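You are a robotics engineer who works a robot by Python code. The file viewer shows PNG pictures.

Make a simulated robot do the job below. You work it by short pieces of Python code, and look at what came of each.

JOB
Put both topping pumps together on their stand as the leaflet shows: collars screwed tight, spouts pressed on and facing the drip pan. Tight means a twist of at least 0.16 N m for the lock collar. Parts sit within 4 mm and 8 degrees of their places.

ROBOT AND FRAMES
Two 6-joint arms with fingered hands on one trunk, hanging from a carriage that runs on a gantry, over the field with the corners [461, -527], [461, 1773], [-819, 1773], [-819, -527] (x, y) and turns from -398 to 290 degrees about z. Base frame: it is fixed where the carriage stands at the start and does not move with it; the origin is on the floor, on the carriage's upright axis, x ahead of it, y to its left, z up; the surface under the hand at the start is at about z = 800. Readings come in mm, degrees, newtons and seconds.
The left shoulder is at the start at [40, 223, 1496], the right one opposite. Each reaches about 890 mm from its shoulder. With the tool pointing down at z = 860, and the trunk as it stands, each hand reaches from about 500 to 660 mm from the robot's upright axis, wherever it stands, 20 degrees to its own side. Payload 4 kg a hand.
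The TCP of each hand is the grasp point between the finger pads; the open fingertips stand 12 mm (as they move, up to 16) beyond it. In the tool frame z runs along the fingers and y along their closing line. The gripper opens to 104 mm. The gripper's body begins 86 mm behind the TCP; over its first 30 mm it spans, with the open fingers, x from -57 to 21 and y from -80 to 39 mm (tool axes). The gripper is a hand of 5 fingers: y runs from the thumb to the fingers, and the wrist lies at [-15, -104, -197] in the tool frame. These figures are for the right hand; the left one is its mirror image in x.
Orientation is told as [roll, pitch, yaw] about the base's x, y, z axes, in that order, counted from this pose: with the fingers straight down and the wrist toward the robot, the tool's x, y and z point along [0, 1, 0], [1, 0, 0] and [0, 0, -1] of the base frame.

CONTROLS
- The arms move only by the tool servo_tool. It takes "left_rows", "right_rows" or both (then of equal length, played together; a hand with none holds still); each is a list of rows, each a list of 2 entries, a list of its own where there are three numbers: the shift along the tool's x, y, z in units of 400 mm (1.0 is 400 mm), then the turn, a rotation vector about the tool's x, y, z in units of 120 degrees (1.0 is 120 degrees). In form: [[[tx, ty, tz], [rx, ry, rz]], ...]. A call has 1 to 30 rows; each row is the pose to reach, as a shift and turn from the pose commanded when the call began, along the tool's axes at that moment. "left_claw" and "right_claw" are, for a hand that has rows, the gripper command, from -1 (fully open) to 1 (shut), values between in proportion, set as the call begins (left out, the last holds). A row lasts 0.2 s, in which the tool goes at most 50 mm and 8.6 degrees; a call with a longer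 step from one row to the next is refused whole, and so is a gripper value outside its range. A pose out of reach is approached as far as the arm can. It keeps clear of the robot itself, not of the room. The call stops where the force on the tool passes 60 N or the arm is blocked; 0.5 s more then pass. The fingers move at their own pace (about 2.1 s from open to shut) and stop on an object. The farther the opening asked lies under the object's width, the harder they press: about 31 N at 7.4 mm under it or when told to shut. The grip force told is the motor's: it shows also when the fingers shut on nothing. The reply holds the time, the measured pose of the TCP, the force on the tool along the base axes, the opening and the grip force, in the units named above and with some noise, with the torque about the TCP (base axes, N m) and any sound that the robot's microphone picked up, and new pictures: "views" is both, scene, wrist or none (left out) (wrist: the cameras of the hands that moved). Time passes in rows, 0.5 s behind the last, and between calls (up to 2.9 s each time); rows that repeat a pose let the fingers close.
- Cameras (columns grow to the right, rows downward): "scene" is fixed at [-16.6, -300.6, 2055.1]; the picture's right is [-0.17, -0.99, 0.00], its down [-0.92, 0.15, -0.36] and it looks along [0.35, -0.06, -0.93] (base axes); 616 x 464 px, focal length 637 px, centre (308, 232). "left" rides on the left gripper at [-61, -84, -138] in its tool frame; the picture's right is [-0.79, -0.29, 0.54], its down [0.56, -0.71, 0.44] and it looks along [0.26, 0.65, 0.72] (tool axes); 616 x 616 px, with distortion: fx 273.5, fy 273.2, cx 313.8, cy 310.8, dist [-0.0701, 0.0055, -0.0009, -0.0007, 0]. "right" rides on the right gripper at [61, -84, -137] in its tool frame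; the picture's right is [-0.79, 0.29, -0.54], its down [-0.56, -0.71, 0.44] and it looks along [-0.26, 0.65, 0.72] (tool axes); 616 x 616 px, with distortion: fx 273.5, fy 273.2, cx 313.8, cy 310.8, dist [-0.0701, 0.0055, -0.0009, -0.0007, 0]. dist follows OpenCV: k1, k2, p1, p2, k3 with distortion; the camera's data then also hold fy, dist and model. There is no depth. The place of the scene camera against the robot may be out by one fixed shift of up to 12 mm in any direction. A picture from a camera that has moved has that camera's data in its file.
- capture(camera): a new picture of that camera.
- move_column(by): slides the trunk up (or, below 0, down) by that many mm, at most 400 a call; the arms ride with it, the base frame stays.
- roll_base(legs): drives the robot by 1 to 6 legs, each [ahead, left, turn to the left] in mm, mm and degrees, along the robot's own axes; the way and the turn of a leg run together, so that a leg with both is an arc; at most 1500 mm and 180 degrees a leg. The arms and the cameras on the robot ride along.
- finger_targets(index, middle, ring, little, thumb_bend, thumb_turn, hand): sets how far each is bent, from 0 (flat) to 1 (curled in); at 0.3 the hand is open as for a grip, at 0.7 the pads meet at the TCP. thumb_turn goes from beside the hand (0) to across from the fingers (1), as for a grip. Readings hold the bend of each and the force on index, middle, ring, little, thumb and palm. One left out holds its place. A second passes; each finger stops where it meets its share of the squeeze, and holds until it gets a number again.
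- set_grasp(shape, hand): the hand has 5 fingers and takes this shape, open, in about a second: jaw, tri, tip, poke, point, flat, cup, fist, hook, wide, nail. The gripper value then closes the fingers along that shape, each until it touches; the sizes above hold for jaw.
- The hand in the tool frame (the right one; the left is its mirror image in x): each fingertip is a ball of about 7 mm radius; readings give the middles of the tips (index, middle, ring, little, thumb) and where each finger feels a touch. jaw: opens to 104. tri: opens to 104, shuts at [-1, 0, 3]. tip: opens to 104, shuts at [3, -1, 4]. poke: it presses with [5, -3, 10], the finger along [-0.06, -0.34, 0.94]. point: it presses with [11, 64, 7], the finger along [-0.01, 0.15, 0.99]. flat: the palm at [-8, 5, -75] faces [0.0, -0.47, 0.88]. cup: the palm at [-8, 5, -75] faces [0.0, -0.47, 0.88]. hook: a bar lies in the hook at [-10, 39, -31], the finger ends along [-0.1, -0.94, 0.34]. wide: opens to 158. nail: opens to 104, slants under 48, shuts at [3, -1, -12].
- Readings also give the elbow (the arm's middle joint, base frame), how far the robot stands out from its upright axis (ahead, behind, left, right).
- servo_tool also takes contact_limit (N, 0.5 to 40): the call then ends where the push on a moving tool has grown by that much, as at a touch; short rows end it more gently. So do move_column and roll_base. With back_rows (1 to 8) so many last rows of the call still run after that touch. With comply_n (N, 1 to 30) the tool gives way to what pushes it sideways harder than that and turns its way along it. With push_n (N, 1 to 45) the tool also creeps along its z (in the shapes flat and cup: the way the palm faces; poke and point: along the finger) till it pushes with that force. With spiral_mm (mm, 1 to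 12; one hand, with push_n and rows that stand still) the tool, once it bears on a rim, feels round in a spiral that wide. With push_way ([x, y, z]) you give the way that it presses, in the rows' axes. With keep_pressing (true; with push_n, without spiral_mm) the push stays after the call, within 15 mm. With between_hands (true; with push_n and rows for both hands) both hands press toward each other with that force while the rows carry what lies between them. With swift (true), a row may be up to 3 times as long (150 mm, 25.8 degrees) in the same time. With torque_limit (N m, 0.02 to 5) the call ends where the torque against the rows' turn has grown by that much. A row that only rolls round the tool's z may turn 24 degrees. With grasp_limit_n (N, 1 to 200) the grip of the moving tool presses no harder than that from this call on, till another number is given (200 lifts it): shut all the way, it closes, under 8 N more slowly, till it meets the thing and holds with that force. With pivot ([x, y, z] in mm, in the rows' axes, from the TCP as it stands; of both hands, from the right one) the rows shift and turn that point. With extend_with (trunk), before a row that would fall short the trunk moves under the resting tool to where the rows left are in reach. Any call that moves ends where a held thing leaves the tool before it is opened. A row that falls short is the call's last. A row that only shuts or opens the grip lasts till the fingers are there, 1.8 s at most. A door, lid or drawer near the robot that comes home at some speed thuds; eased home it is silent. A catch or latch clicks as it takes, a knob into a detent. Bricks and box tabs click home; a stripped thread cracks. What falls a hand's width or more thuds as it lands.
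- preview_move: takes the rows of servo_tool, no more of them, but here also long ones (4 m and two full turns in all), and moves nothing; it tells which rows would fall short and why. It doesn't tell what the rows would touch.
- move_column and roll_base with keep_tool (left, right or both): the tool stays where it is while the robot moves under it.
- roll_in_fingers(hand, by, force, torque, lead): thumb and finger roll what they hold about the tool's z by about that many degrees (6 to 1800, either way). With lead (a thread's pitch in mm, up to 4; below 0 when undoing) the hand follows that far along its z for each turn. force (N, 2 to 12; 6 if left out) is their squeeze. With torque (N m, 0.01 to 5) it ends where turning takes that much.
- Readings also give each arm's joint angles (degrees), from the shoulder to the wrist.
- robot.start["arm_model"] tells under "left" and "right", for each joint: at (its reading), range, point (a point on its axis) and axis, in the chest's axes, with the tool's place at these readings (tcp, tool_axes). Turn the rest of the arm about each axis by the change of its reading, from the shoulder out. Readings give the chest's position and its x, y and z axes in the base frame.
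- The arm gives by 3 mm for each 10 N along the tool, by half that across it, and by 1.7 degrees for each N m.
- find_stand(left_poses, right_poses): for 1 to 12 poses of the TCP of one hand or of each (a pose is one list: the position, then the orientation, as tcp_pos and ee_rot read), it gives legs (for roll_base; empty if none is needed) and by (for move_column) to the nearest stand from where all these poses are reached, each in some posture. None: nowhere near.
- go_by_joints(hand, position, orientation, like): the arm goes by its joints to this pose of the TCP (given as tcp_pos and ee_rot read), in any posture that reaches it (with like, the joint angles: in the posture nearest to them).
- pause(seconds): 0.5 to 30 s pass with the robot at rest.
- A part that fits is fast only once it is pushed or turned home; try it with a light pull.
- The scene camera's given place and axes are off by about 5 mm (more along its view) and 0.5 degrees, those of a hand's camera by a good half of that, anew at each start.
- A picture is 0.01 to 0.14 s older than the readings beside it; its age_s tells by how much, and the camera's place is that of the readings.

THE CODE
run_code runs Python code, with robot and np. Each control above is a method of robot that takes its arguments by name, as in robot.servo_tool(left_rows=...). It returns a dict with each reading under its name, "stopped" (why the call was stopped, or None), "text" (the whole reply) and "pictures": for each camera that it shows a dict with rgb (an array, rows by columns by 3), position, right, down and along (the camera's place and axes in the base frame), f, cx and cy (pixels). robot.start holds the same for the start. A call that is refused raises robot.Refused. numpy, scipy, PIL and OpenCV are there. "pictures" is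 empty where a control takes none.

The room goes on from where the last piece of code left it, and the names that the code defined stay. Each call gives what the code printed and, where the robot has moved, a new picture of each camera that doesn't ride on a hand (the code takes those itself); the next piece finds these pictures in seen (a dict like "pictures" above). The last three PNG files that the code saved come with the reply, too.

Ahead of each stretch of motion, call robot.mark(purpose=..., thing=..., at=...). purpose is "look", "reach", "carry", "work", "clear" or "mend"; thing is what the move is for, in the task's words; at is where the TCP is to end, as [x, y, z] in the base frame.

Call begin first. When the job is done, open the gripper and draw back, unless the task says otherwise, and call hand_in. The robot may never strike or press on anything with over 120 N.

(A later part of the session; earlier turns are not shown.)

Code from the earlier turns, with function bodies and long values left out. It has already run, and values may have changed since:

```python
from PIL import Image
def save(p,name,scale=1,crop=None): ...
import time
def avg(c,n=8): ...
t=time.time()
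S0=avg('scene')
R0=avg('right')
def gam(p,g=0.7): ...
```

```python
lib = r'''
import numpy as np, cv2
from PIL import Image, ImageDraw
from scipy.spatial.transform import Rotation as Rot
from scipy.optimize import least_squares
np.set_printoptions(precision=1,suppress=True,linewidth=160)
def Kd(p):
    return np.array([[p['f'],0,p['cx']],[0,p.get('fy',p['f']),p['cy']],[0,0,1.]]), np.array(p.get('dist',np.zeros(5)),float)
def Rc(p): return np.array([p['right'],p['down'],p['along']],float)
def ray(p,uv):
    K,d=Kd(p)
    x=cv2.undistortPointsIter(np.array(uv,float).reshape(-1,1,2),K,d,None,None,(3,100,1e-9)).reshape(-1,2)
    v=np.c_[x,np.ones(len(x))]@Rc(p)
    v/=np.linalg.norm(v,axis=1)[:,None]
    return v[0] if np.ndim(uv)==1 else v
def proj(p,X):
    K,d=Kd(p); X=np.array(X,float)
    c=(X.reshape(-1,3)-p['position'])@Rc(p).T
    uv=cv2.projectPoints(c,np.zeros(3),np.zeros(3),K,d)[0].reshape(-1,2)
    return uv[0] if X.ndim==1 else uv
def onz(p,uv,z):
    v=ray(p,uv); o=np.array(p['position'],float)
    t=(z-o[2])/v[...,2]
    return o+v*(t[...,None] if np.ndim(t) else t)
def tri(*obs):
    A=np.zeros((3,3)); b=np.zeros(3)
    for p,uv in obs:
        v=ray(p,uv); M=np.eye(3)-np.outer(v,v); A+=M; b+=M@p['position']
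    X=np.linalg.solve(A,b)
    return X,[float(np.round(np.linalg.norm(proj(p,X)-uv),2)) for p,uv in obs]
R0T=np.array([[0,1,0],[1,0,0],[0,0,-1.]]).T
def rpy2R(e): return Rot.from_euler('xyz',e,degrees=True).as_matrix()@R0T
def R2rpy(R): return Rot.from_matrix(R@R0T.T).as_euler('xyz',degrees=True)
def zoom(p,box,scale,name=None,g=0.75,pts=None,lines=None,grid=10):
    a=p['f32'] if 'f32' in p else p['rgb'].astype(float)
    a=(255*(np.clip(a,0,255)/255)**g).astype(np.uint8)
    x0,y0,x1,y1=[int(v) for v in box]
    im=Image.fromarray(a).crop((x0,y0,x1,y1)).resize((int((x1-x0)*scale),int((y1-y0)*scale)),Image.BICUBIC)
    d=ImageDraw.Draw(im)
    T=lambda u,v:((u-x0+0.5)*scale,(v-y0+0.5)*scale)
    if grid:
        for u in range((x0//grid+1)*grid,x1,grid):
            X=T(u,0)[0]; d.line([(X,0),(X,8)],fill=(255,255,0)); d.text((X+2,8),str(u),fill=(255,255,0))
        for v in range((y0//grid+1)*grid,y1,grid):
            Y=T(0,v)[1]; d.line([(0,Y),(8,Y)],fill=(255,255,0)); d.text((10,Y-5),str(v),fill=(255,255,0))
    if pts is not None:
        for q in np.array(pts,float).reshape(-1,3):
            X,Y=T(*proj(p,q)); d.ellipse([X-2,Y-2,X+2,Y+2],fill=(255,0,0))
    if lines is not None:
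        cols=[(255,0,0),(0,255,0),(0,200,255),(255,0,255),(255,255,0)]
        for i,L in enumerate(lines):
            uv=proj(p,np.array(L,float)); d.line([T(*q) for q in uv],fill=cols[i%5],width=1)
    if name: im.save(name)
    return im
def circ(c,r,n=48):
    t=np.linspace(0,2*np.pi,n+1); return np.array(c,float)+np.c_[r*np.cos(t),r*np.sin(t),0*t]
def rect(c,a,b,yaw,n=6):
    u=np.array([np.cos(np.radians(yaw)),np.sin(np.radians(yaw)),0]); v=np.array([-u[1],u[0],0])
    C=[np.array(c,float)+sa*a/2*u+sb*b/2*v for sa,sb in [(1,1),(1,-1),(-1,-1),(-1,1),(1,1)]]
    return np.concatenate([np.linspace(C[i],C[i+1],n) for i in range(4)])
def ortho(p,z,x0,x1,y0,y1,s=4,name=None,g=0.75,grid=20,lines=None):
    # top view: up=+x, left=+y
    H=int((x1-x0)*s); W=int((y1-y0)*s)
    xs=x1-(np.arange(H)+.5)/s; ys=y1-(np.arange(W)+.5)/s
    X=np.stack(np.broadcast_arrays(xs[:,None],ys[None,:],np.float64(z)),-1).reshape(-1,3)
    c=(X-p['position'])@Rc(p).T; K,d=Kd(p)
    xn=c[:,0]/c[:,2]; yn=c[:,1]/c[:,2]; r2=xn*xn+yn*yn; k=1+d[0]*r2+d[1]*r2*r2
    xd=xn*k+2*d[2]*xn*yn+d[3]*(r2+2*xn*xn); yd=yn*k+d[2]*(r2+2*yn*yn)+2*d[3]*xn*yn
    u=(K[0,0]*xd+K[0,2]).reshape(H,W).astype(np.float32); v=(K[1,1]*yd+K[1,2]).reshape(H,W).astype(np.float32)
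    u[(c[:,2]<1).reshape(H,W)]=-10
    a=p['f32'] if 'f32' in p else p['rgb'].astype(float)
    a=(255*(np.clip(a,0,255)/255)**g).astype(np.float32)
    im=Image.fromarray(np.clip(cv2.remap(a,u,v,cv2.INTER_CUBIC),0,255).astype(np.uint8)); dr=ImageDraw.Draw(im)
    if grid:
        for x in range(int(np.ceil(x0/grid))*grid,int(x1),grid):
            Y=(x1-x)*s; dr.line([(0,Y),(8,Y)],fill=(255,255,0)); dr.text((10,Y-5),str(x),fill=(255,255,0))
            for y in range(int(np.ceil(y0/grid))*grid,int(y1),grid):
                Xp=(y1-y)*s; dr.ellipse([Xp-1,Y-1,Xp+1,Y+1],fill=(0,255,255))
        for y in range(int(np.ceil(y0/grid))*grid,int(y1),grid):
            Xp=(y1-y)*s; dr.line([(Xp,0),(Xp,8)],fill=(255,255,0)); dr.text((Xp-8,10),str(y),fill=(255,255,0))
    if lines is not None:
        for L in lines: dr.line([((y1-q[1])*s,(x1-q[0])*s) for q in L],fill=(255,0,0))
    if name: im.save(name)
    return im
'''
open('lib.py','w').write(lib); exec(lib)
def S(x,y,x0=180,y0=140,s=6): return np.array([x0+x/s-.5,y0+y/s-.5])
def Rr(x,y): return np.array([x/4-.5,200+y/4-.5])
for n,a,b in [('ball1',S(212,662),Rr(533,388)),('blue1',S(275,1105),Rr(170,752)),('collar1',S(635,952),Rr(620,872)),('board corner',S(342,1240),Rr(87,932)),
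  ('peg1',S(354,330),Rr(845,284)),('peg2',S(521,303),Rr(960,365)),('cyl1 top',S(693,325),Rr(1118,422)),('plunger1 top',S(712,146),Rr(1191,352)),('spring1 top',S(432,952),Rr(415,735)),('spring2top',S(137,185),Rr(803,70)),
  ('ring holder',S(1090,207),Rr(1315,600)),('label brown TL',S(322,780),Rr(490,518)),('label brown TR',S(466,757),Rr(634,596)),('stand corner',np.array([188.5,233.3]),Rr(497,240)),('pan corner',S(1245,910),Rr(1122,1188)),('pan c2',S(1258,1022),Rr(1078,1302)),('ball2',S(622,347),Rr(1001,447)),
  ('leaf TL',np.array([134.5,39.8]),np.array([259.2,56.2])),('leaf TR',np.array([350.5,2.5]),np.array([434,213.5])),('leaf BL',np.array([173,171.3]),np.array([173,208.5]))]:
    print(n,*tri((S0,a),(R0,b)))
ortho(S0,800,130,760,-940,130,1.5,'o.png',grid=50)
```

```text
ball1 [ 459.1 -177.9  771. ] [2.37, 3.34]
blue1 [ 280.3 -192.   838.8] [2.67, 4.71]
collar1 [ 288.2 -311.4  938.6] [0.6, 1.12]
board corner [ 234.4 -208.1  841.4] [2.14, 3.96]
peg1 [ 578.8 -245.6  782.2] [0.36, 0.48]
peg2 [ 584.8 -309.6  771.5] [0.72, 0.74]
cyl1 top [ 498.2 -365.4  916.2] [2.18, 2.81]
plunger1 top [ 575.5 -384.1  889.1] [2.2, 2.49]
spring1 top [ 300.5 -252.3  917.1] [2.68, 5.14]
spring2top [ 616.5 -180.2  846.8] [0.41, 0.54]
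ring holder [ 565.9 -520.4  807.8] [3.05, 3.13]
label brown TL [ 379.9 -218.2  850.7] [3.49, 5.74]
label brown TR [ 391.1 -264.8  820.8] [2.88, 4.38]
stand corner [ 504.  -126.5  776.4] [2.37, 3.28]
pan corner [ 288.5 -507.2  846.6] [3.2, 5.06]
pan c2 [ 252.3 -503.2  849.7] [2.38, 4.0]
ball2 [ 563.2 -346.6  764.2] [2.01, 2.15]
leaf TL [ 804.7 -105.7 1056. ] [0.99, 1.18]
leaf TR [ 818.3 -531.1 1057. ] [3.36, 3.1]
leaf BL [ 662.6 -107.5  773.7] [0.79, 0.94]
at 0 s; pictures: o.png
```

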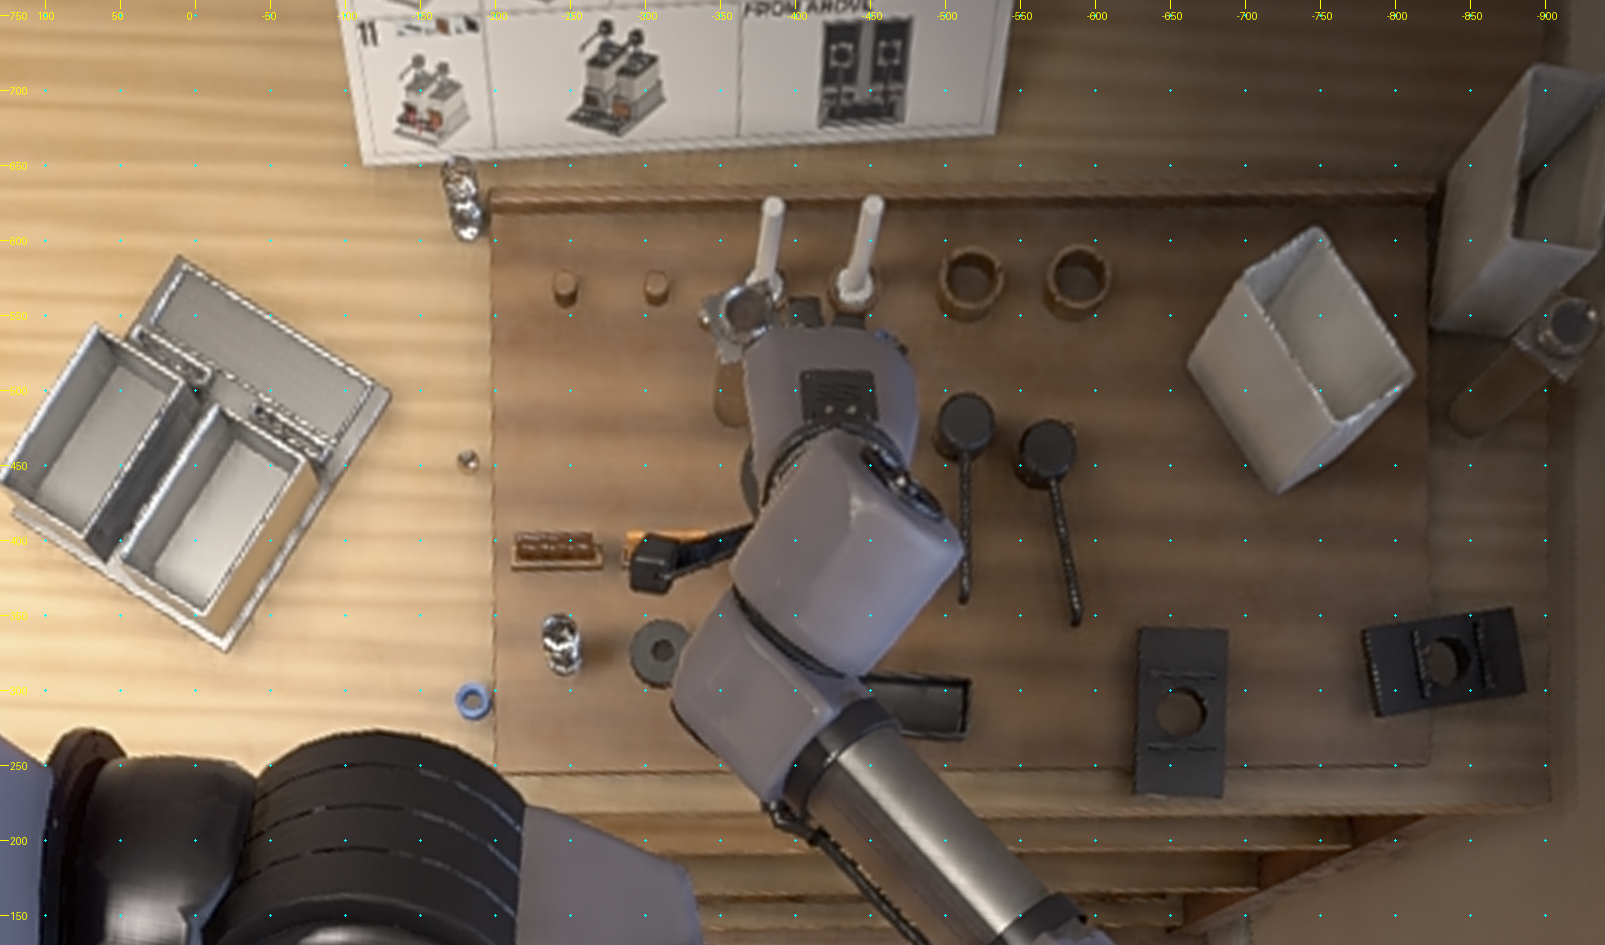

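```python
def S2(x,y): return S(x,y,400,80,6)
def fitbox(p,obs,x0,z0=800,fix=None):
    def f(x):
        cx,cy,yaw,a,b,h=x; u=np.array([np.cos(np.radians(yaw)),np.sin(np.radians(yaw)),0]); v=np.array([-u[1],u[0],0])
        return np.concatenate([proj(p,np.array([cx,cy,z0+t*h])+sa*a/2*u+sb*b/2*v)-uv for (sa,sb,t),uv in obs])
    r=least_squares(f,x0); return r.x,np.abs(r.fun).max()
print(fitbox(S0,[((1,1,0),S2(190,650)),((-1,1,0),S2(412,848)),((1,1,1),S2(248,490)),((1,-1,1),S2(360,390)),((-1,-1,1),S2(607,603)),((-1,1,1),S2(488,710))],[520,-720,35,100,60,120],803))
print(fitbox(S0,[((1,1,0),S2(565,280)),((-1,1,0),S2(612,527)),((1,1,1),S2(655,90)),((1,-1,1),S2(814,90)),((-1,-1,1),S2(862,357)),((-1,1,1),S2(700,364))],[590,-860,-10,100,60,120]))
print('wall',onz(S0,S2(1090,1310),800),onz(S0,S2(860,640),800),onz(S0,S2(648,10),800))
print('back wall',onz(S0,np.array([0,118.]),800),onz(S0,np.array([495,45.]),800))
arm = r'''
AM=robot.start['arm_model']
def fk(hand,q,full=False):
    m=AM[hand]; T=np.eye(4); pts=[]
    for i in range(7):
        a=np.array(m['axis'][i],float); p=np.array(m['point'][i],float)
        pts.append(T[:3,:3]@p+T[:3,3])
        if np.linalg.norm(a)<.5: continue
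        R=Rot.from_rotvec(a/np.linalg.norm(a)*np.radians(q[i]-m['at'][i])).as_matrix()
        M=np.eye(4); M[:3,:3]=R; M[:3,3]=p-R@p; T=T@M
    P=T[:3,:3]@np.array(m['tcp'])+T[:3,3]; Rm=T[:3,:3]@np.array(m['tool_axes']).T
    return (P,Rm,np.array(pts)) if full else (P,Rm)
def ik(hand,P,Rm,chest,head=0,q0=None):
    Rh=Rot.from_euler('z',head,degrees=True).as_matrix()
    Pl=Rh.T@(np.array(P,float)-chest); Rl=Rh.T@Rm
    rg=np.array(AM[hand]['range'],float); idx=[0,1,3,4,5,6]
    q0=np.array(AM[hand]['at'] if q0 is None else q0,float)
    def f(x):
        q=np.zeros(7); q[idx]=x; p,r=fk(hand,q)
        return np.r_[p-Pl,200*Rot.from_matrix(r@Rl.T).as_rotvec()]
    r=least_squares(f,np.clip(q0[idx],rg[idx,0]+.1,rg[idx,1]-.1),bounds=(rg[idx,0],rg[idx,1]),max_nfev=60)
    q=np.zeros(7); q[idx]=r.x
    pts=fk(hand,q,True)[2]@Rh.T+chest
    return q,float(np.linalg.norm(r.fun)),pts
'''
open('arm.py','w').write(arm); exec(arm)
for ch in [(0,0,1496),(0,-150,1420),(100,-200,1420),(50,-250,1420),(100,-250,1496)]:
    print('chest',ch)
    for n,P,yaw in [('jar1',(520,-720,915),-55),('jar1b',(520,-720,915),35),('jar2',(590,-860,915),-10),('jar2b',(590,-860,915),-100),('cyl2',(485,-850,915),-45),('lid2',(320,-830,810),-80),('lid2',(320,-830,810),10),('lid1',(285,-660,810),-90),('lid1',(285,-660,810),0),('wellL',(470,50,930),57),('wellL',(470,50,930),-33),('wellL hi',(470,50,1100),57),('wellR',(420,-20,930),57),('wellR',(420,-20,930),-33)]:
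        q,e,pts=ik('right',P,rpy2R([0,0,yaw]),np.array(ch,float))
        print('  ',n,yaw,q,round(e,1),'elbow',pts[3])
```

```text
(array([ 488.7, -711.6,   33.5,  107.3,   55.7,  119.2]), np.float64(0.915619936905955))
(array([ 589.7, -855.6,   -7.4,  105.6,   53.6,  121.1]), np.float64(1.285352957784312))
wall [ 227.4 -903.8  800. ] [ 481.1 -901.1  800. ] [ 753.8 -899.8  800. ]
back wall [849.  261.8 800. ] [ 856.9 -898.5  800. ]
chest (0, 0, 1496)
   jar1 -55 [ 38.8  31.3   0.   10.8  -1.7 -20.6  42.8] 37.5 elbow [ 247.8 -401.9 1285.9]
   jar1b 35 [ 37.7  41.7   0.   21.1  70.  -49.8 -92.2] 93.6 elbow [ 220.9 -452.  1311.2]
   jar2 -10 [ 39.5  41.1   0.   18.4  56.6 -20.8 -47.1] 166.3 elbow [ 228.4 -449.  1315.1]
   jar2b -100 [ 43.   34.1   0.    6.3 -26.6 -28.5  99.3] 171.4 elbow [ 256.3 -416.1 1308.3]
   cyl2 -45 [ 34.2  41.1   0.   15.   32.3 -16.4   4.5] 97.3 elbow [ 210.7 -449.3 1298.6]
   lid2 -80 [ 17.8  37.2   0.    9.9  -8.8 -14.6  80.6] 84.4 elbow [ 152.6 -430.9 1244.2]
   lid2 10 [ 13.5  47.9   0.   21.8  94.4 -31.6 -88. ] 121.6 elbow [ 123.5 -478.4 1279. ]
   lid1 -90 [  2.3  27.9   0.   38.5 -13.9 -41.2  99.5] 0.0 elbow [  82.3 -384.2 1193.4]
   lid1 0 [  9.4  43.    0.   21.5 106.9 -37.7 -88.7] 10.2 elbow [ 111.  -457.6 1252.7]
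   wellL 57 [ 13.3 -23.    0.   71.2  16.  -66.5 -60.2] 34.6 elbow [ 142.5  -88.6 1194.8]
   wellL -33 [ 17.3 -23.    0.   53.  -26.3 -50.1  45.5] 132.6 elbow [ 163.2  -88.6 1202.7]
   wellL hi 57 [ 18.  -23.    0.   95.8  22.2 -96.7 -48.7] 72.7 elbow [ 166.7  -88.6 1204.1]
   wellR 57 [  0.3 -23.    0.   90.7  11.5 -72.6 -62.6] 11.0 elbow [  71.9  -88.6 1179.4]
   wellR -33 [ -0.5 -23.    0.   79.  -26.3 -52.   35.6] 107.3 elbow [  67.5  -88.6 1179. ]
chest (0, -150, 1420)
   jar1 -55 [ 16.2  26.1   0.   67.4  -4.1 -61.2  53.9] 0.0 elbow [ 155.5 -524.3 1131.8]
   jar1b 35 [ 34.1  38.9   0.   39.9  67.2 -68.4 -73.5] 0.0 elbow [ 215.4 -589.  1215.4]
   jar2 -10 [ 47.3  37.1   0.   18.3  47.1 -34.4 -39.1] 48.4 elbow [ 262.3 -580.4 1256.1]
   jar2b -100 [ 52.2  27.    0.    5.8 -27.5 -45.7  95.8] 64.3 elbow [ 300.9 -529.  1255.9]
   cyl2 -45 [ 19.7  39.4   0.   50.5  20.  -44.5  29.5] 0.0 elbow [ 158.2 -591.3 1179.8]
   lid2 -80 [ -5.1  35.7   0.   59.7  -1.7 -49.7  85.9] 0.0 elbow [  45.4 -573.8 1139. ]
   lid2 10 [  9.1  49.3   0.   31.3 100.3 -48.5 -82.2] 0.0 elbow [ 105.4 -633.9 1203.2]
   lid1 -90 [-16.5  19.9   0.   86.6 -18.6 -73.7 101.2] 0.0 elbow [ -23.  -490.1 1101.2]
   lid1 0 [-32.7  41.1   0.   91.8  38.1 -21.7   3.2] 0.0 elbow [ -74.5 -599.  1185.2]
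   wellL 57 [ 55.8 -23.    0.    2.   52.4 -48.3 -76.4] 116.5 elbow [ 318.9 -238.6 1266.9]
   wellL -33 [ 55.2 -23.    0.    2.   11.9 -45.   35.7] 227.8 elbow [ 317.3 -238.6 1264. ]
   wellL hi 57 [ 38.  -23.    0.   68.2  40.7 -93.4 -42. ] 165.8 elbow [ 258.7 -238.6 1188.9]
   wellR 57 [ 11.8 -23.    0.   79.7  31.1 -79.4 -60. ] 110.3 elbow [ 134.6 -238.6 1116.2]
   wellR -33 [ 13.3 -23.    0.   74.7   1.1 -71.6  27.7] 215.1 elbow [ 142.4 -238.6 1118.7]
chest (100, -200, 1420)
   jar1 -55 [ -6.4  28.7   0.   94.8  -4.3 -69.2  64.1] 0.0 elbow [ 136.5 -588.4 1116.8]
   jar1b 35 [ -5.3  51.5   0.   85.   79.7 -54.6 -49.7] 0.0 elbow [ 150.6 -692.5 1204.1]
   jar2 -10 [ 17.1  44.    0.   55.4  53.4 -45.8 -18.8] 0.0 elbow [ 241.8 -662.  1192.3]
   jar2b -100 [ 35.5  27.2   0.   33.6 -16.  -69.   89.5] 0.0 elbow [ 342.5 -580.2 1188.5]
   cyl2 -45 [-15.3  49.9   0.   84.2  18.6 -46.1  58.1] 0.0 elbow [ 110.9 -686.4 1198.4]
   lid2 -80 [-29.6  38.4   0.   81.5  -4.7 -52.4 102.5] 0.0 elbow [  33.1 -637.  1170.8]
   lid2 10 [-31.9  58.8   0.   67.9 124.9 -26.6 -77.2] 0.0 elbow [  71.6 -717.2 1252.5]
   lid1 -90 [-33.4  15.2   0.   99.2 -25.3 -72.2 107.3] 0.0 elbow [ -17.5 -512.9 1126. ]
   lid1 0 [-49.9  36.7   0.   98.5   9.7 -11.1  27.1] 0.0 elbow [ -51.5 -628.5 1219. ]
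   wellL 57 [ 46.7 -23.    0.    2.   69.3 -51.  -94.6] 170.9 elbow [ 391.4 -288.6 1225. ]
   wellL -33 [  49.1  -23.     0.     2.   164.    45.5 -123. ] 225.7 elbow [ 399.3 -288.6 1235.6]
   wellL hi 57 [ 20.7 -23.    0.   85.2  52.  -96.9 -45.3] 232.3 elbow [ 280.3 -288.6 1134.4]
   wellR 57 [ -3.6 -23.    0.   88.7  44.2 -79.2 -70.2] 162.0 elbow [ 150.4 -288.6 1102. ]
   wellR -33 [  -0.5  -23.     0.    88.   164.    76.8 -149. ] 205.8 elbow [ 167.5 -288.6 1103. ]
chest (50, -250, 1420)
   jar1 -55 [  3.4  17.9   0.   89.1 -13.3 -71.8  59.1] 0.0 elbow [ 139.8 -578.7 1094.9]
   jar1b 35 [  4.2  40.6   0.   84.5  65.6 -62.  -44.9] 0.0 elbow [ 139.5 -696.7 1161.5]
   jar2 -10 [ 23.2  36.6   0.   54.9  41.7 -47.8 -13.7] 0.0 elbow [ 226.6 -678.1 1177.9]
   jar2b -100 [ 47.3  20.9   0.   16.6 -25.5 -64.5  95.6] 0.0 elbow [ 346.8 -595.8 1224.3]
   cyl2 -45 [ -4.4  39.6   0.   84.1  11.1 -55.1  52.4] 0.0 elbow [ 100.1 -692.2 1153.2]
   lid2 -80 [-21.5  30.7   0.   83.4  -9.9 -60.5  97. ] 0.0 elbow [   9.6 -648.7 1133.7]
   lid2 10 [-30.1  53.2   0.   80.4  90.3 -22.2 -45.8] 0.0 elbow [  12.8 -748.5 1226.5]
   lid1 -90 [-24.8   5.7   0.   96.5 -32.9 -75.8 101.8] 0.0 elbow [ -26.3 -507.1 1096.6]
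   lid1 0 [-41.4  28.    0.  103.5  13.2 -24.4  15.5] 0.0 elbow [ -88.2 -634.7 1172.2]
   wellL 57 [  47.1  -23.     0.     2.    79.9  -46.2 -104.9] 171.8 elbow [ 342.7 -338.6 1226.7]
   wellL -33 [  47.3  -23.     0.     2.   164.    27.9 -125.1] 229.1 elbow [ 343.5 -338.6 1227.7]
   wellL hi 57 [ 66.9 -23.    0.    2.   67.5 -68.9 -71.1] 223.9 elbow [ 393.2 -338.6 1323.6]
   wellR 57 [ 15.9 -23.    0.   60.4  47.4 -71.5 -70.7] 173.6 elbow [ 206.2 -338.6 1123.8]
   wellR -33 [ 10.9 -23.    0.   66.2  20.9 -61.   15.1] 281.2 elbow [ 179.7 -338.6 1114.7]
chest (100, -250, 1496)
   jar1 -55 [ -4.2  16.6   0.   83.  -17.  -59.5  65.4] 0.0 elbow [ 145.8 -571.5 1165. ]
   jar1b 35 [ -2.   37.9   0.   78.9  68.4 -53.9 -54.3] 0.0 elbow [ 160.7 -684.2 1223.5]
   jar2 -10 [ 17.6  35.3   0.   48.8  48.1 -38.  -21.1] 0.0 elbow [ 254.1 -671.6 1237.4]
   jar2b -100 [ 44.   20.7   0.    5.4 -28.7 -51.9 103.7] 0.6 elbow [ 385.4 -594.4 1285.4]
   cyl2 -45 [ -9.6  35.3   0.   75.9   5.7 -42.4  55.1] 0.0 elbow [ 123.  -672.  1214.2]
   lid2 -80 [-20.6  25.2   0.   66.4 -19.2 -45.1 103.2] 0.0 elbow [  59.1 -619.7 1193.9]
   lid2 10 [-21.2  44.5   0.   59.4 110.3 -28.4 -79.3] 0.0 elbow [  79.7 -714.4 1256.4]
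   lid1 -90 [-26.9   5.    0.   81.3 -37.6 -61.8 112.6] 0.0 elbow [  12.2 -502.8 1176.5]
   lid1 0 [-38.8  21.5   0.   89.   23.2 -13.2  -1.7] 0.0 elbow [ -37.1 -599.2 1227.6]
   wellL 57 [  34.6  -23.     0.     2.    98.1  -37.4 -133.9] 154.3 elbow [ 344.6 -338.6 1252.4]
   wellL -33 [  34.   -23.     0.     2.   164.     7.3 -130.4] 210.8 elbow [ 342.3 -338.6 1250.4]
   wellL hi 57 [ 54.  -23.    0.    2.   73.3 -62.4 -87.7] 223.3 elbow [ 414.2 -338.6 1334.6]
   wellR 57 [  9.3 -23.    0.   51.2  53.4 -57.6 -88.1] 157.7 elbow [ 221.1 -338.6 1188.3]
   wellR -33 [  -4.2  -23.     0.    56.2  164.    16.7 -147.1] 199.9 elbow [ 147.3 -338.6 1177.9]
at 0 s; pictures: none, as the robot has not moved
```

```python
arm2 = r'''
def _rod(a,t):
    K=np.array([[0,-a[2],a[1]],[a[2],0,-a[0]],[-a[1],a[0],0]]); return np.eye(3)+np.sin(t)*K+(1-np.cos(t))*K@K
IDX=[0,1,3,4,5,6]
_M={h:dict(ax=[np.array(AM[h]['axis'][i])/np.linalg.norm(AM[h]['axis'][i]) for i in IDX],pt=[np.array(AM[h]['point'][i],float) for i in IDX],at=np.array(AM[h]['at'])[IDX],rg=np.array(AM[h]['range'],float)[IDX],tcp=np.array(AM[h]['tcp'],float),R=np.array(AM[h]['tool_axes']).T) for h in ['left','right']}
def fk6(h,q):
    m=_M[h]; R=np.eye(3); t=np.zeros(3); A=[];P=[]
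    for i in range(6):
        A.append(R@m['ax'][i]); P.append(R@m['pt'][i]+t)
        r=_rod(m['ax'][i],np.radians(q[i]-m['at'][i])); t=t+R@(m['pt'][i]-r@m['pt'][i]); R=R@r
    return R@m['tcp']+t,R@m['R'],np.array(A),np.array(P)
def ik6(h,P,Rm,st,q0=None,it=40):
    m=_M[h]; Rh=_rod([0,0,1.],np.radians(st[3])); ch=np.array(st[:3],float)
    Pl=Rh.T@(np.array(P,float)-ch); Rl=Rh.T@Rm
    q=np.array([0,30,80,0,-60,0.] if q0 is None else q0,float)
    for k in range(it):
        p,r,A,Pt=fk6(h,q); E=Rl@r.T
        w=cv2.Rodrigues(E)[0].ravel()
        e=np.r_[Pl-p,250*w]; n=np.linalg.norm(e)
        if n<.05: break
        J=np.r_[np.cross(A,p-Pt).T,250*A.T]
        dq=np.degrees(J.T@np.linalg.solve(J@J.T+np.eye(6)*(20 if n<20 else 900),e)); mx=np.abs(dq).max()
        if mx>25: dq*=25/mx
        q=np.clip(q+dq,m['rg'][:,0],m['rg'][:,1])
    mar=np.minimum(q-m['rg'][:,0],m['rg'][:,1]-q); mar[2]=min(q[2]-20,144-q[2])
    return q,n,float(mar.min()),Pt@Rh.T+ch
'''
open('arm2.py','w').write(arm2); exec(arm2)
Y=lambda y:rpy2R([0,0,y])
far=[('jar1',(489,-712,908),Y(-56)),('jar2',(586,-829,908),Y(-97)),('jar2up',(586,-800,1050),Y(-97)),('lid1',(285,-657,815),Y(-90)),('lid2',(320,-830,815),Y(8)),('cyl2',(485,-850,910),rpy2R([-25,0,0]))]
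plc=[('L',(470,50,915),Y(57)),('Lhi',(470,50,1060),Y(57)),('R',(405,-45,915),Y(57)),('Rhi',(420,-20,1060),Y(57))]
res=[]
t=time.time()
for hd in [0,15,30,45,60]:
  for x in [-50,0,50,100,150]:
    for y in [-100,-150,-200,-250,-300,-350]:
      for z in [1400,1450,1500]:
        st=(x,y,z,hd); m=99; ey=0
        for n,P,Rm in far+plc:
            q,e,mar,pts=ik6('right',P,Rm,st)
            m=min(m,mar if e<1 else -e); ey=min(ey,pts[2][1])
            if m<-10: break
        res.append((round(m,1),st,round(ey)))
res.sort(reverse=True)
print(time.time()-t); 
for r in res[:15]: print(r)
st=res[0][1]
for n,P,Rm in far+plc:
    q,e,mar,pts=ik6('right',P,Rm,st); print(n,q,round(e,1),round(mar),pts[2])
print(rpy2R([-25,0,0]))
```

```text
11.45205020904541
(np.float64(-10.0), (-50, -250, 1450, 30), -707)
(-10.2, (0, -250, 1500, 30), -707)
(np.float64(-10.6), (50, -300, 1500, 30), -777)
(np.float64(-11.7), (100, -150, 1400, 15), -693)
(-11.9, (-50, -350, 1500, 30), -709)
(np.float64(-12.0), (-50, -150, 1400, 30), -635)
(np.float64(-12.6), (150, -250, 1400, 0), -774)
(np.float64(-12.6), (100, -350, 1450, 15), -818)
(np.float64(-12.9), (50, -150, 1450, 15), -632)
(np.float64(-13.0), (50, -200, 1500, 15), -620)
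(np.float64(-13.1), (150, -350, 1450, 15), -799)
(np.float64(-14.0), (50, -150, 1400, 15), -684)
(np.float64(-14.3), (0, -350, 1400, 30), -814)
(np.float64(-15.0), (0, -300, 1450, 0), -601)
(np.float64(-15.0), (-50, -200, 1500, 60), -581)
jar1 [-34.7  52.6  89.9   9.1 -60.6 109.9] 0.0 31 [ 151.4 -707.  1261.1]
jar2 [ 19.1  43.9  28.3   8.3 -65.6  98.1] 10.0 8 [ 360.9 -544.1 1264.1]
jar2up [ -3.1  62.6  69.3  30.3 -90.8 111.9] 0.0 24 [ 267.7 -677.  1290.5]
lid1 [-38.5  24.4  93.7  -8.2 -78.5 134.9] 0.0 27 [  18.6 -632.  1186. ]
lid2 [-44.7  42.3  46.4   6.1  27.4  54. ] 0.0 21 [  75.6 -702.4 1247.8]
cyl2 [-46.2  59.6  63.5 -20.9 -14.1  88.7] 0.0 20 [ 154.  -732.5 1307.8]
L [ 26.5 -23.   55.3 -10.7 -48.7 -18.1] 15.0 0 [ 174.7 -222.5 1180. ]
Lhi [ 27.5 -23.   79.9 -15.5 -74.1 -21.2] 95.5 0 [ 178.7 -220.2 1182.9]
R [  5.3 -23.   87.   -8.4 -59.7 -30.1] 34.8 0 [  80.4 -277.  1137.4]
Rhi [ 14.5 -23.  101.4 -17.9 -82.2 -31.3] 127.2 0 [ 123.1 -252.4 1151. ]
[[ 0.   1.   0. ]
 [ 0.9  0.  -0.4]
 [-0.4  0.  -0.9]]
at 0 s; pictures: none, as the robot has not moved
```

```python
xs=range(700,99,-50); ys=range(250,-751,-50)
for dz in [-680,-560,-440]:
  for yaw in [-60,-20,20,60]:
    print('dz',dz,'yaw',yaw,'   y from 250 to -750')
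    for x in xs:
        s=''
        for y in ys:
            q,e,mar,pts=ik6('right',(x,y,dz),Y(yaw),(0,0,0,0))
            s+= '.' if e>1 else ('#' if mar>10 else '+')
        if s.strip('.'): print('%4d'%x,s[:5],s[5:15],s[15:])
```

```text
dz -680 yaw -60    y from 250 to -750
 500 ..... ...+#####+ +.....
 450 ..... ..+++##### ##....
 400 ..... ...++##### ###...
 350 ..... ...++##### ####..
 300 ..... ....+##### ####+.
 250 ..... ....+##### #####.
 200 ..... ....++#### #####+
 150 ..... ....+##### ######
 100 ..... ....+##### ####.+
dz -680 yaw -20    y from 250 to -750
 550 ..... ..++####+. ......
 500 ..... ++++###### #.....
 450 ..... .+++###### ##....
 400 ..... ..++###### ###...
 350 ..... ..++###### ####..
 300 ..... ...++##### ####..
 250 ..... ...++##### ####..
 200 ..... ..++###### ####+.
 150 ..... ..++###### ..##+.
 100 ..... .++######. ..##..
dz -680 yaw 20    y from 250 to -750
 550 ..... .+#####+.. ......
 500 ..... +++######+ ......
 450 ..... .++####### #.....
 400 ..... .++####### #+....
 350 ..... ..+####### ##....
 300 ..... ..+####### ###...
 250 ..... ..++###### ###...
 200 ..... ..++###### ###...
 150 ..... ..++###### ###...
 100 ..... ..++###### ###...
dz -680 yaw 60    y from 250 to -750
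 500 ..... +#####+... ......
 450 ..... ++######.. ......
 400 ..... ++######## ......
 350 ..... ++######## +.....
 300 ..... .+######## #.....
 250 ..... .+######## ##....
 200 ..... .+######## ##....
 150 ..... .++####### ##....
 100 ..... .++####### ##....
dz -560 yaw -60    y from 250 to -750
 650 ..... ......++.. ......
 600 ..... ..+++##### +.....
 550 ..... ...++##### ###...
 500 ..... ....++#### ####..
 450 ..... ....++#### #####.
 400 ..... .....+#### ######
 350 ..... .....+#### ######
 300 ..... .....+#### ######
 250 ..... .....+#### ######
 200 ..... ......+### ######
 150 ..... ......+### #++++#
 100 ..... ......++++ +.....
dz -560 yaw -20    y from 250 to -750
 650 ..... .+++#####+ ......
 600 ..... ..++###### #+....
 550 ..... ...+###### ###...
 500 ..... ...++##### ####..
 450 ..... ....+##### #####.
 400 ..... ....+##### #####.
 350 ..... ....+##### ######
 300 ..... .....##### ######
 250 ..... .....+#### ######
 200 ..... .....+#### ++..##
 150 ..... .....+#+++ ....+#
 100 ..... .....+++.. .....#
dz -560 yaw 20    y from 250 to -750
 650 ..... ++######.. ......
 600 ..... .++####### ......
 550 ..... .++####### #.....
 500 ..... ..+####### ##....
 450 ..... ..++###### ###...
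 400 ..... ...+###### ####..
 350 ..... ...+###### ####..
 300 ..... ...+###### #####.
 250 ..... ...+###### #####.
 200 ..... ....#####+ +.....
 150 ..... ....##+++. .++##.
 100 ..... ....+++... ...##.
dz -560 yaw 60    y from 250 to -750
 600 ....+ +######... ......
 550 ..... ++#######. ......
 500 ..... ++######## ......
 450 ..... .+######## #.....
 400 ..... .++####### ##....
 350 ..... ..+####### ###...
 300 ..... ..+####### ###...
 250 ..... ..+####### ####..
 200 ..... ..+####### ####..
 150 ..... ...####++. ...#..
 100 ..... ...##++..+ ++#+..
dz -440 yaw -60    y from 250 to -750
 700 ..... ....+++++. ......
 650 ..... ...++##### #+....
 600 ..... ...++##### ###+..
 550 ..... ....++#### #####.
 500 ..... .....+#### ######
 450 ..... .....+#### ######
 400 ..... ......+### ######
 350 ..... ......+### ######
 300 ..... ......+### #.....
 250 ..... ......+### ......
 200 ..... .......+++ ......
 150 ..... .......++. ......
dz -440 yaw -20    y from 250 to -750
 700 ..... .+++###### +.....
 650 ..... ..++###### ##....
 600 ..... ...++##### ####..
 550 ..... ....+##### #####.
 500 ..... ....+##### #####+
 450 ..... .....+#### ######
 400 ..... .....+#### ######
 350 ..... .....+#### ....##
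 300 ..... .....+++#. ......
 250 ..... ......+++. ......
 200 ..... ......++.. ......
dz -440 yaw 20    y from 250 to -750
 700 ..... +++######. ......
 650 ..... .++####### #.....
 600 ..... ..+####### ##....
 550 ..... ..++###### ###...
 500 ..... ...+###### ####..
 450 ..... ...+###### #####.
 400 ..... ....###### #####.
 350 ..... ....#####. ...###
 300 ..... ....+++#.. ....+#
 250 ..... ......+... .....#
 200 ..... ......+... .....#
dz -440 yaw 60    y from 250 to -750
 650 ....+ ++######.. ......
 600 ..... ++######## ......
 550 ..... .+######## #.....
 500 ..... .++####### ##....
 450 ..... ..+####### ###...
 400 ..... ..+####### ####..
 350 ..... ...####### ####..
 300 ..... ...+++##.. ..###.
 250 ..... ...++++... ...##.
 200 ..... .......... ....#.
 150 ..... .......... ....+.
at 0 s; pictures: none, as the robot has not moved
```

```python
mot = r'''
from scipy.spatial.transform import Slerp
import pickle,os
ST={'r':robot.start}
PICS={}
def upd(r):
    if 'right_tcp_pos' in r: ST['r']=r
    return r
def pose(h='right'):
    r=ST['r']; return np.array(r[h+'_tcp_pos'],float),rpy2R(r[h+'_ee_rot'])
def stand():
    r=ST['r']; ax=np.array(r['chest axes']); c=r['chest position']
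    return (c[0],c[1],c[2],float(r['robot x, y, heading'][2]))
def path(P0,R0,wps,v=40,w=7.5,rad=40,vend=None,n=None):
    Ps=[np.array(P0,float)]+[np.array(p,float) for p,_ in wps]; Rs=[R0]
    for _,r in wps: Rs.append(Rs[-1] if r is None else r)
    Ps=np.array(Ps); RR=Rot.from_matrix(np.array(Rs))
    d=np.linalg.norm(np.diff(Ps,axis=0),axis=1); a=np.degrees((RR[1:]*RR[:-1].inv()).magnitude())
    c=np.maximum(np.maximum(d/v,a/w),1e-3); s=np.r_[0,np.cumsum(c)]
    sl=Slerp(s,RR)
    def at(t):
        t=float(np.clip(t,0,s[-1])); return np.array([np.interp(t,s,Ps[:,k]) for k in range(3)]),sl(t)
    def sm(t):
        for i in range(1,len(s)-1):
            h=min(rad/v,c[i-1]/2,c[i]/2)
            if abs(t-s[i])<h:
                u=(t-s[i]+h)/(2*h); A=at(s[i]-h);B=at(s[i]);C=at(s[i]+h)
                p=(1-u)**2*A[0]+2*u*(1-u)*B[0]+u*u*C[0]
                ra=(A[1]*B[1].inv()).as_rotvec(); rc=(C[1]*B[1].inv()).as_rotvec()
                return p,Rot.from_rotvec((1-u)**2*ra+u*u*rc)*B[1]
        return at(t)
    T=s[-1]
    N=n or int(np.ceil(T+1.6))
    wt=np.ones(N)
    if N>=4: wt[0]=.45; wt[-1]=.3; wt[-2]=.7
    elif N==3: wt[0]=.7; wt[-1]=.5
    ts=np.cumsum(wt)/wt.sum()*T
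    return [(lambda q:(q[0],q[1].as_matrix()))(sm(t)) for t in ts]
def rows(P0,R0,ps):
    return [[list(map(float,R0.T@(p-P0)/400)),list(map(float,np.degrees(Rot.from_matrix(R0.T@r).as_rotvec())/120))] for p,r in ps]
def brief(r,h='right'):
    s='t=%.1f %s pos %s rot %s F %s T %s w %.1f g %.1f ff %s'%(r['time'],h,r[h+'_tcp_pos'],r[h+'_ee_rot'],r[h+'_contact_force'],r[h+'_wrist_torque'],r[h+'_gripper_width'],r[h+'_gripper_force'],r[h+'_finger forces'])
    print(s)
    if r.get('stopped'): print('   STOPPED:',r['stopped'])
    keys=[k for k in r if k not in robot.start and k!='pictures']
    for k in keys: print('  ',k,':',r[k])
def claw(w): return float(np.clip(1-2*w/104.,-1,1))
def chk(ps,h='right',st=None,q0=None,show=True):
    st=st or stand(); q=np.array(ST['r'][h+'_joint angles'])[IDX] if q0 is None else q0; worst=(99,0); emax=0; E=[]
    for i,(p,r) in enumerate(ps):
        q,e,mar,pts=ik6(h,p,r,st,q); emax=max(emax,e); E.append(pts[2])
        if mar<worst[0]: worst=(round(mar),i)
    E=np.array(E)
    if show: print('chk',h,'rows',len(ps),'err',round(emax,1),'margin',worst,'qend',q,'elbow ymin',E[:,1].min().round(),'xmax',E[:,0].max().round(),'zmin',E[:,2].min().round())
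    return emax,worst[0],q
def go(wps,h='right',width=None,v=40,w=7.5,rad=40,hold=0,dry=False,n=None,**kw):
    P0,R0=pose(h); ps=path(P0,R0,wps,v,w,rad,n=n); ps+= [ps[-1]]*hold
    if dry:
        chk(ps,h); print(robot.preview_move(**{h+'_rows':rows(P0,R0,ps)[:30]})['text']); return ps
    a={h+'_rows':rows(P0,R0,ps)}
    if width is not None: a[h+'_claw']=claw(width)
    r=upd(robot.servo_tool(**a,**kw)); brief(r,h); return r
def snap(name,cams=('right',),n=4):
    out=[]
    for c in cams:
        acc=None; pos=[];Rs=[]
        for i in range(n):
            r=robot.capture(camera=c); p=r['pictures'][c]
            acc=p['rgb'].astype(float) if acc is None else acc+p['rgb']
            pos.append(p['position']); Rs.append(Rc(p))
        q=dict(p); q['f32']=(acc/n).astype(np.float32); q['position']=np.mean(pos,0)
        U,_,Vt=np.linalg.svd(np.mean(Rs,0)); M=U@Vt; q['right'],q['down'],q['along']=M
        q['cam']=c; q['raw']=(q['position'].copy(),M.copy())
        if c!='scene': q['tcp']=pose(c)
        PICS[name+'_'+c[0]]=q; out.append(q)
    return out if len(out)>1 else out[0]
def loc(st,P,yaw=0,R=None):
    Rh=_rod([0,0,1.],np.radians(st[3])); return Rh@np.array(P,float)+np.array(st[:3]),Rh@(rpy2R([0,0,yaw]) if R is None else R)
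'''
open('mot.py','w').write(mot); exec(mot)
r=robot.capture(camera='right'); print(r.keys()); print(r['text'])
snap('p0',('scene','right','left'),6)
print([robot.capture(camera='right')['pictures']['right']['position'] for i in range(3)])
for P,yw in [((470,110,-440),-85),((450,120,-430),-90),((480,130,-440),-90),((450,150,-430),-90)]:
    q,e,mar,pts=ik6('left',P,Y(yw),(0,0,0,0),np.array([22,23,86,23,-72,-1.]))
    print(P,q,e,mar,pts[2])
```

```text
dict_keys(['stopped', 'text', 'taken', 'pictures'])
taken
[array([ 243.8, -310.5, 1230.7]), array([ 243.8, -310.5, 1230.7]), array([ 243.8, -310.5, 1230.7])]
(470, 110, -440) [  17.2  -10.    98.8   28.7 -108.5  -71.3] 0.002473398935988403 6.538997142350354 [ 169.   163.4 -314.9]
(450, 120, -430) [  15.8   -8.8  103.1   31.5 -113.9  -73.4] 0.011741045610597635 1.1368870956239192 [ 161.9  170.3 -318.9]
(480, 130, -440) [  20.1   -6.1   95.1   33.6 -110.3  -74.6] 0.0062539594479009905 4.749135790050815 [ 186.1  186.5 -310.9]
(450, 150, -430) [  15.6   -3.1  103.9   37.7 -113.6  -71.8] 0.008753562937858258 1.360143710629373 [ 161.7  204.5 -322.8]
at 0 s; pictures: none, as the robot has not moved
```

```python
def campose(h,P,Rm):
    sg=1 if h=='right' else -1
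    p0=PICS['p0_'+h[0]]; P0,R0=p0['tcp']
    c=R0.T@(p0['raw'][0]-P0); M=p0['raw'][1]@R0
    q={k:p0[k] for k in ['f','fy','cx','cy','dist']}
    q['position']=np.array(P,float)+Rm@c; q['right'],q['down'],q['along']=M@Rm.T
    return q
T=np.array([(447,-159,-540),(364,-183,-540),(447,-159,-470),(364,-183,-470),(405,-170,-690)],float)
for P,e in [((520,110,-420),(0,-15,-60)),((520,90,-420),(0,-10,-65)),((500,110,-430),(0,-15,-70)),((520,110,-440),(0,-20,-60)),((540,110,-440),(0,-15,-55))]:
    Rm=rpy2R(e); q,er,mar,pts=ik6('left',P,Rm,(0,0,0,0),np.array([22,23,86,23,-72,-1.]))
    c=campose('left',P,Rm)
    print(P,e,q,round(er),round(mar),'cam',c['position'],'d',np.linalg.norm(T[0]-c['position']).round(),proj(c,T).round().tolist())
```

```text
(520, 110, -420) (0, -15, -60) [ 13.3  -3.7 103.   39.7 -85.9 -51.8] 0 19 cam [ 407.2  180.9 -311. ] d 412.0 [[470.0, 219.0], [542.0, 182.0], [452.0, 172.0], [530.0, 126.0], [527.0, 282.0]]
(520, 90, -420) (0, -10, -65) [ 17.   -8.8  99.5  32.8 -92.4 -55.4] 0 14 cam [ 418.1  161.5 -301.1] d 401.0 [[445.0, 220.0], [511.0, 181.0], [426.0, 174.0], [500.0, 126.0], [499.0, 276.0]]
(500, 110, -430) (0, -15, -70) [ 13.5  -1.3 101.4  46.5 -91.1 -58.6] 0 22 cam [ 401.3  199.4 -321. ] d 423.0 [[417.0, 230.0], [474.0, 193.0], [395.0, 189.0], [456.0, 145.0], [476.0, 284.0]]
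(520, 110, -440) (0, -20, -60) [ 10.9  -0.8 100.6  47.  -79.1 -55.3] 0 22 cam [ 402.7  188.8 -341.7] d 403.0 [[474.0, 220.0], [548.0, 180.0], [453.0, 170.0], [532.0, 122.0], [538.0, 287.0]]
(540, 110, -440) (0, -15, -55) [ 14.   -4.7  97.9  36.6 -79.5 -51.2] 0 18 cam [ 421.5  170.8 -331. ] d 391.0 [[506.0, 196.0], [592.0, 155.0], [489.0, 140.0], [585.0, 86.0], [562.0, 271.0]]
at 0 s; pictures: none, as the robot has not moved
```

```python
PR,RR_=pose('right'); PL,RL=pose('left')
tl=loc(stand(),(520,100,-440),R=rpy2R((0,-15,-66)))
pl=path(PL,RL,[tl]); pr=path(PR,RR_,[((450,-410,1010),Y(-22))],n=len(pl))
chk(pl,'left'); chk(pr,'right')
pv=robot.preview_move(left_rows=rows(PL,RL,pl),right_rows=rows(PR,RR_,pr)); print(pv['text'])
robot.mark(purpose='reach',thing='jar',at=[489,-712,908])
r=upd(robot.servo_tool(left_rows=rows(PL,RL,pl),right_rows=rows(PR,RR_,pr)))
print(r['text'])
a,b,c=snap('p1',('right','left','scene'),6)
zoom(a,(0,0,616,616),2.5,'r.png',grid=50); zoom(b,(0,0,616,616),2,'l.png',grid=50); zoom(c,(0,0,616,464),2.5,'s.png',grid=50)
```

```text
chk left rows 11 err 0.0 margin (19, 10) qend [ 15.   -3.7  97.4  42.5 -86.7 -58.2] elbow ymin 200.0 xmax 184.0 zmin 1170.0
chk right rows 11 err 0.0 margin (9, 0) qend [ -6.1  20.2 105.3   2.8 -65.5  29.8] elbow ymin -499.0 xmax 36.0 zmin 1172.0
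every row is in reach
left fingertips at the last pose, as now bent (base frame): [[533.0, 42.0, 1066.0], [553.0, 49.0, 1065.0], [572.0, 59.0, 1069.0], [590.0, 76.0, 1085.0], [497.0, 150.0, 1037.0]]
right fingertips at the last pose, as now bent (base frame): [[508.0, -421.0, 1008.0], [501.0, -441.0, 1006.0], [493.0, -460.0, 1010.0], [481.0, -481.0, 1028.0], [396.0, -387.0, 1009.0]]
time: 2.7
left_tcp_pos: [520.7, 96.7, 1053.0]
left_ee_rot: [0.2, -15.2, -66.1]
left_contact_force: [0.1, -0.4, -0.1]
left_wrist_torque: [-0.01, 0.01, -0.01]
left_gripper_width: 103.6
left_gripper_force: 0.1
left_shape: jaw
left_bend: [0.3, 0.3, 0.3, 0.3, 0.3, 0.98]
left_finger forces: [0.0, 0.0, 0.1, 0.0, 0.1, 0.0]
left_fingertips: [[-10.6, 58.5, 2.3], [9.9, 59.1, 3.9], [31.0, 58.6, -0.5], [55.8, 55.1, -18.4], [-0.1, -58.9, 2.4]]
left_joint angles: [14.9, -3.9, 0.0, 96.8, 42.3, -86.1, -58.8]
left_elbow: [158.9, 198.6, 1173.3]
right_tcp_pos: [450.1, -409.9, 1009.4]
right_ee_rot: [0.2, -0.1, -22.0]
right_contact_force: [-0.1, 0.3, 0.1]
right_wrist_torque: [0.01, 0.01, 0.01]
right_gripper_width: 103.8
right_gripper_force: 0.0
right_shape: jaw
right_bend: [0.3, 0.3, 0.3, 0.3, 0.3, 0.98]
right_finger forces: [0.0, 0.0, 0.0, 0.1, 0.0, 0.0]
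right_fingertips: [[11.1, 58.0, 3.2], [-9.7, 58.5, 4.2], [-31.1, 59.3, 0.0], [-56.0, 55.1, -18.0], [-0.3, -59.6, 1.8]]
right_joint angles: [-6.2, 20.4, 0.0, 105.2, 2.8, -65.2, 30.1]
right_elbow: [34.3, -342.7, 1173.6]
left joints allow a turn about the tool's z of: [60.0, -30.0]
right joints allow a turn about the tool's z of: [110.0, -130.0]
trunk travel left (down, up): [-749.0, 51.0]
robot x, y, heading: [2.5, 5.3, -0.1]
stands out: [600.0, 94.0, 294.0, 491.0]
chest position: [-0.0, -0.6, 1496.2]
chest axes: [[1.0, 0.0, -0.0002], [0.0, 1.0, -0.0001], [0.0002, 0.0001, 1.0]]
at 3 s; pictures: scene, r.png, l.png, s.png
```

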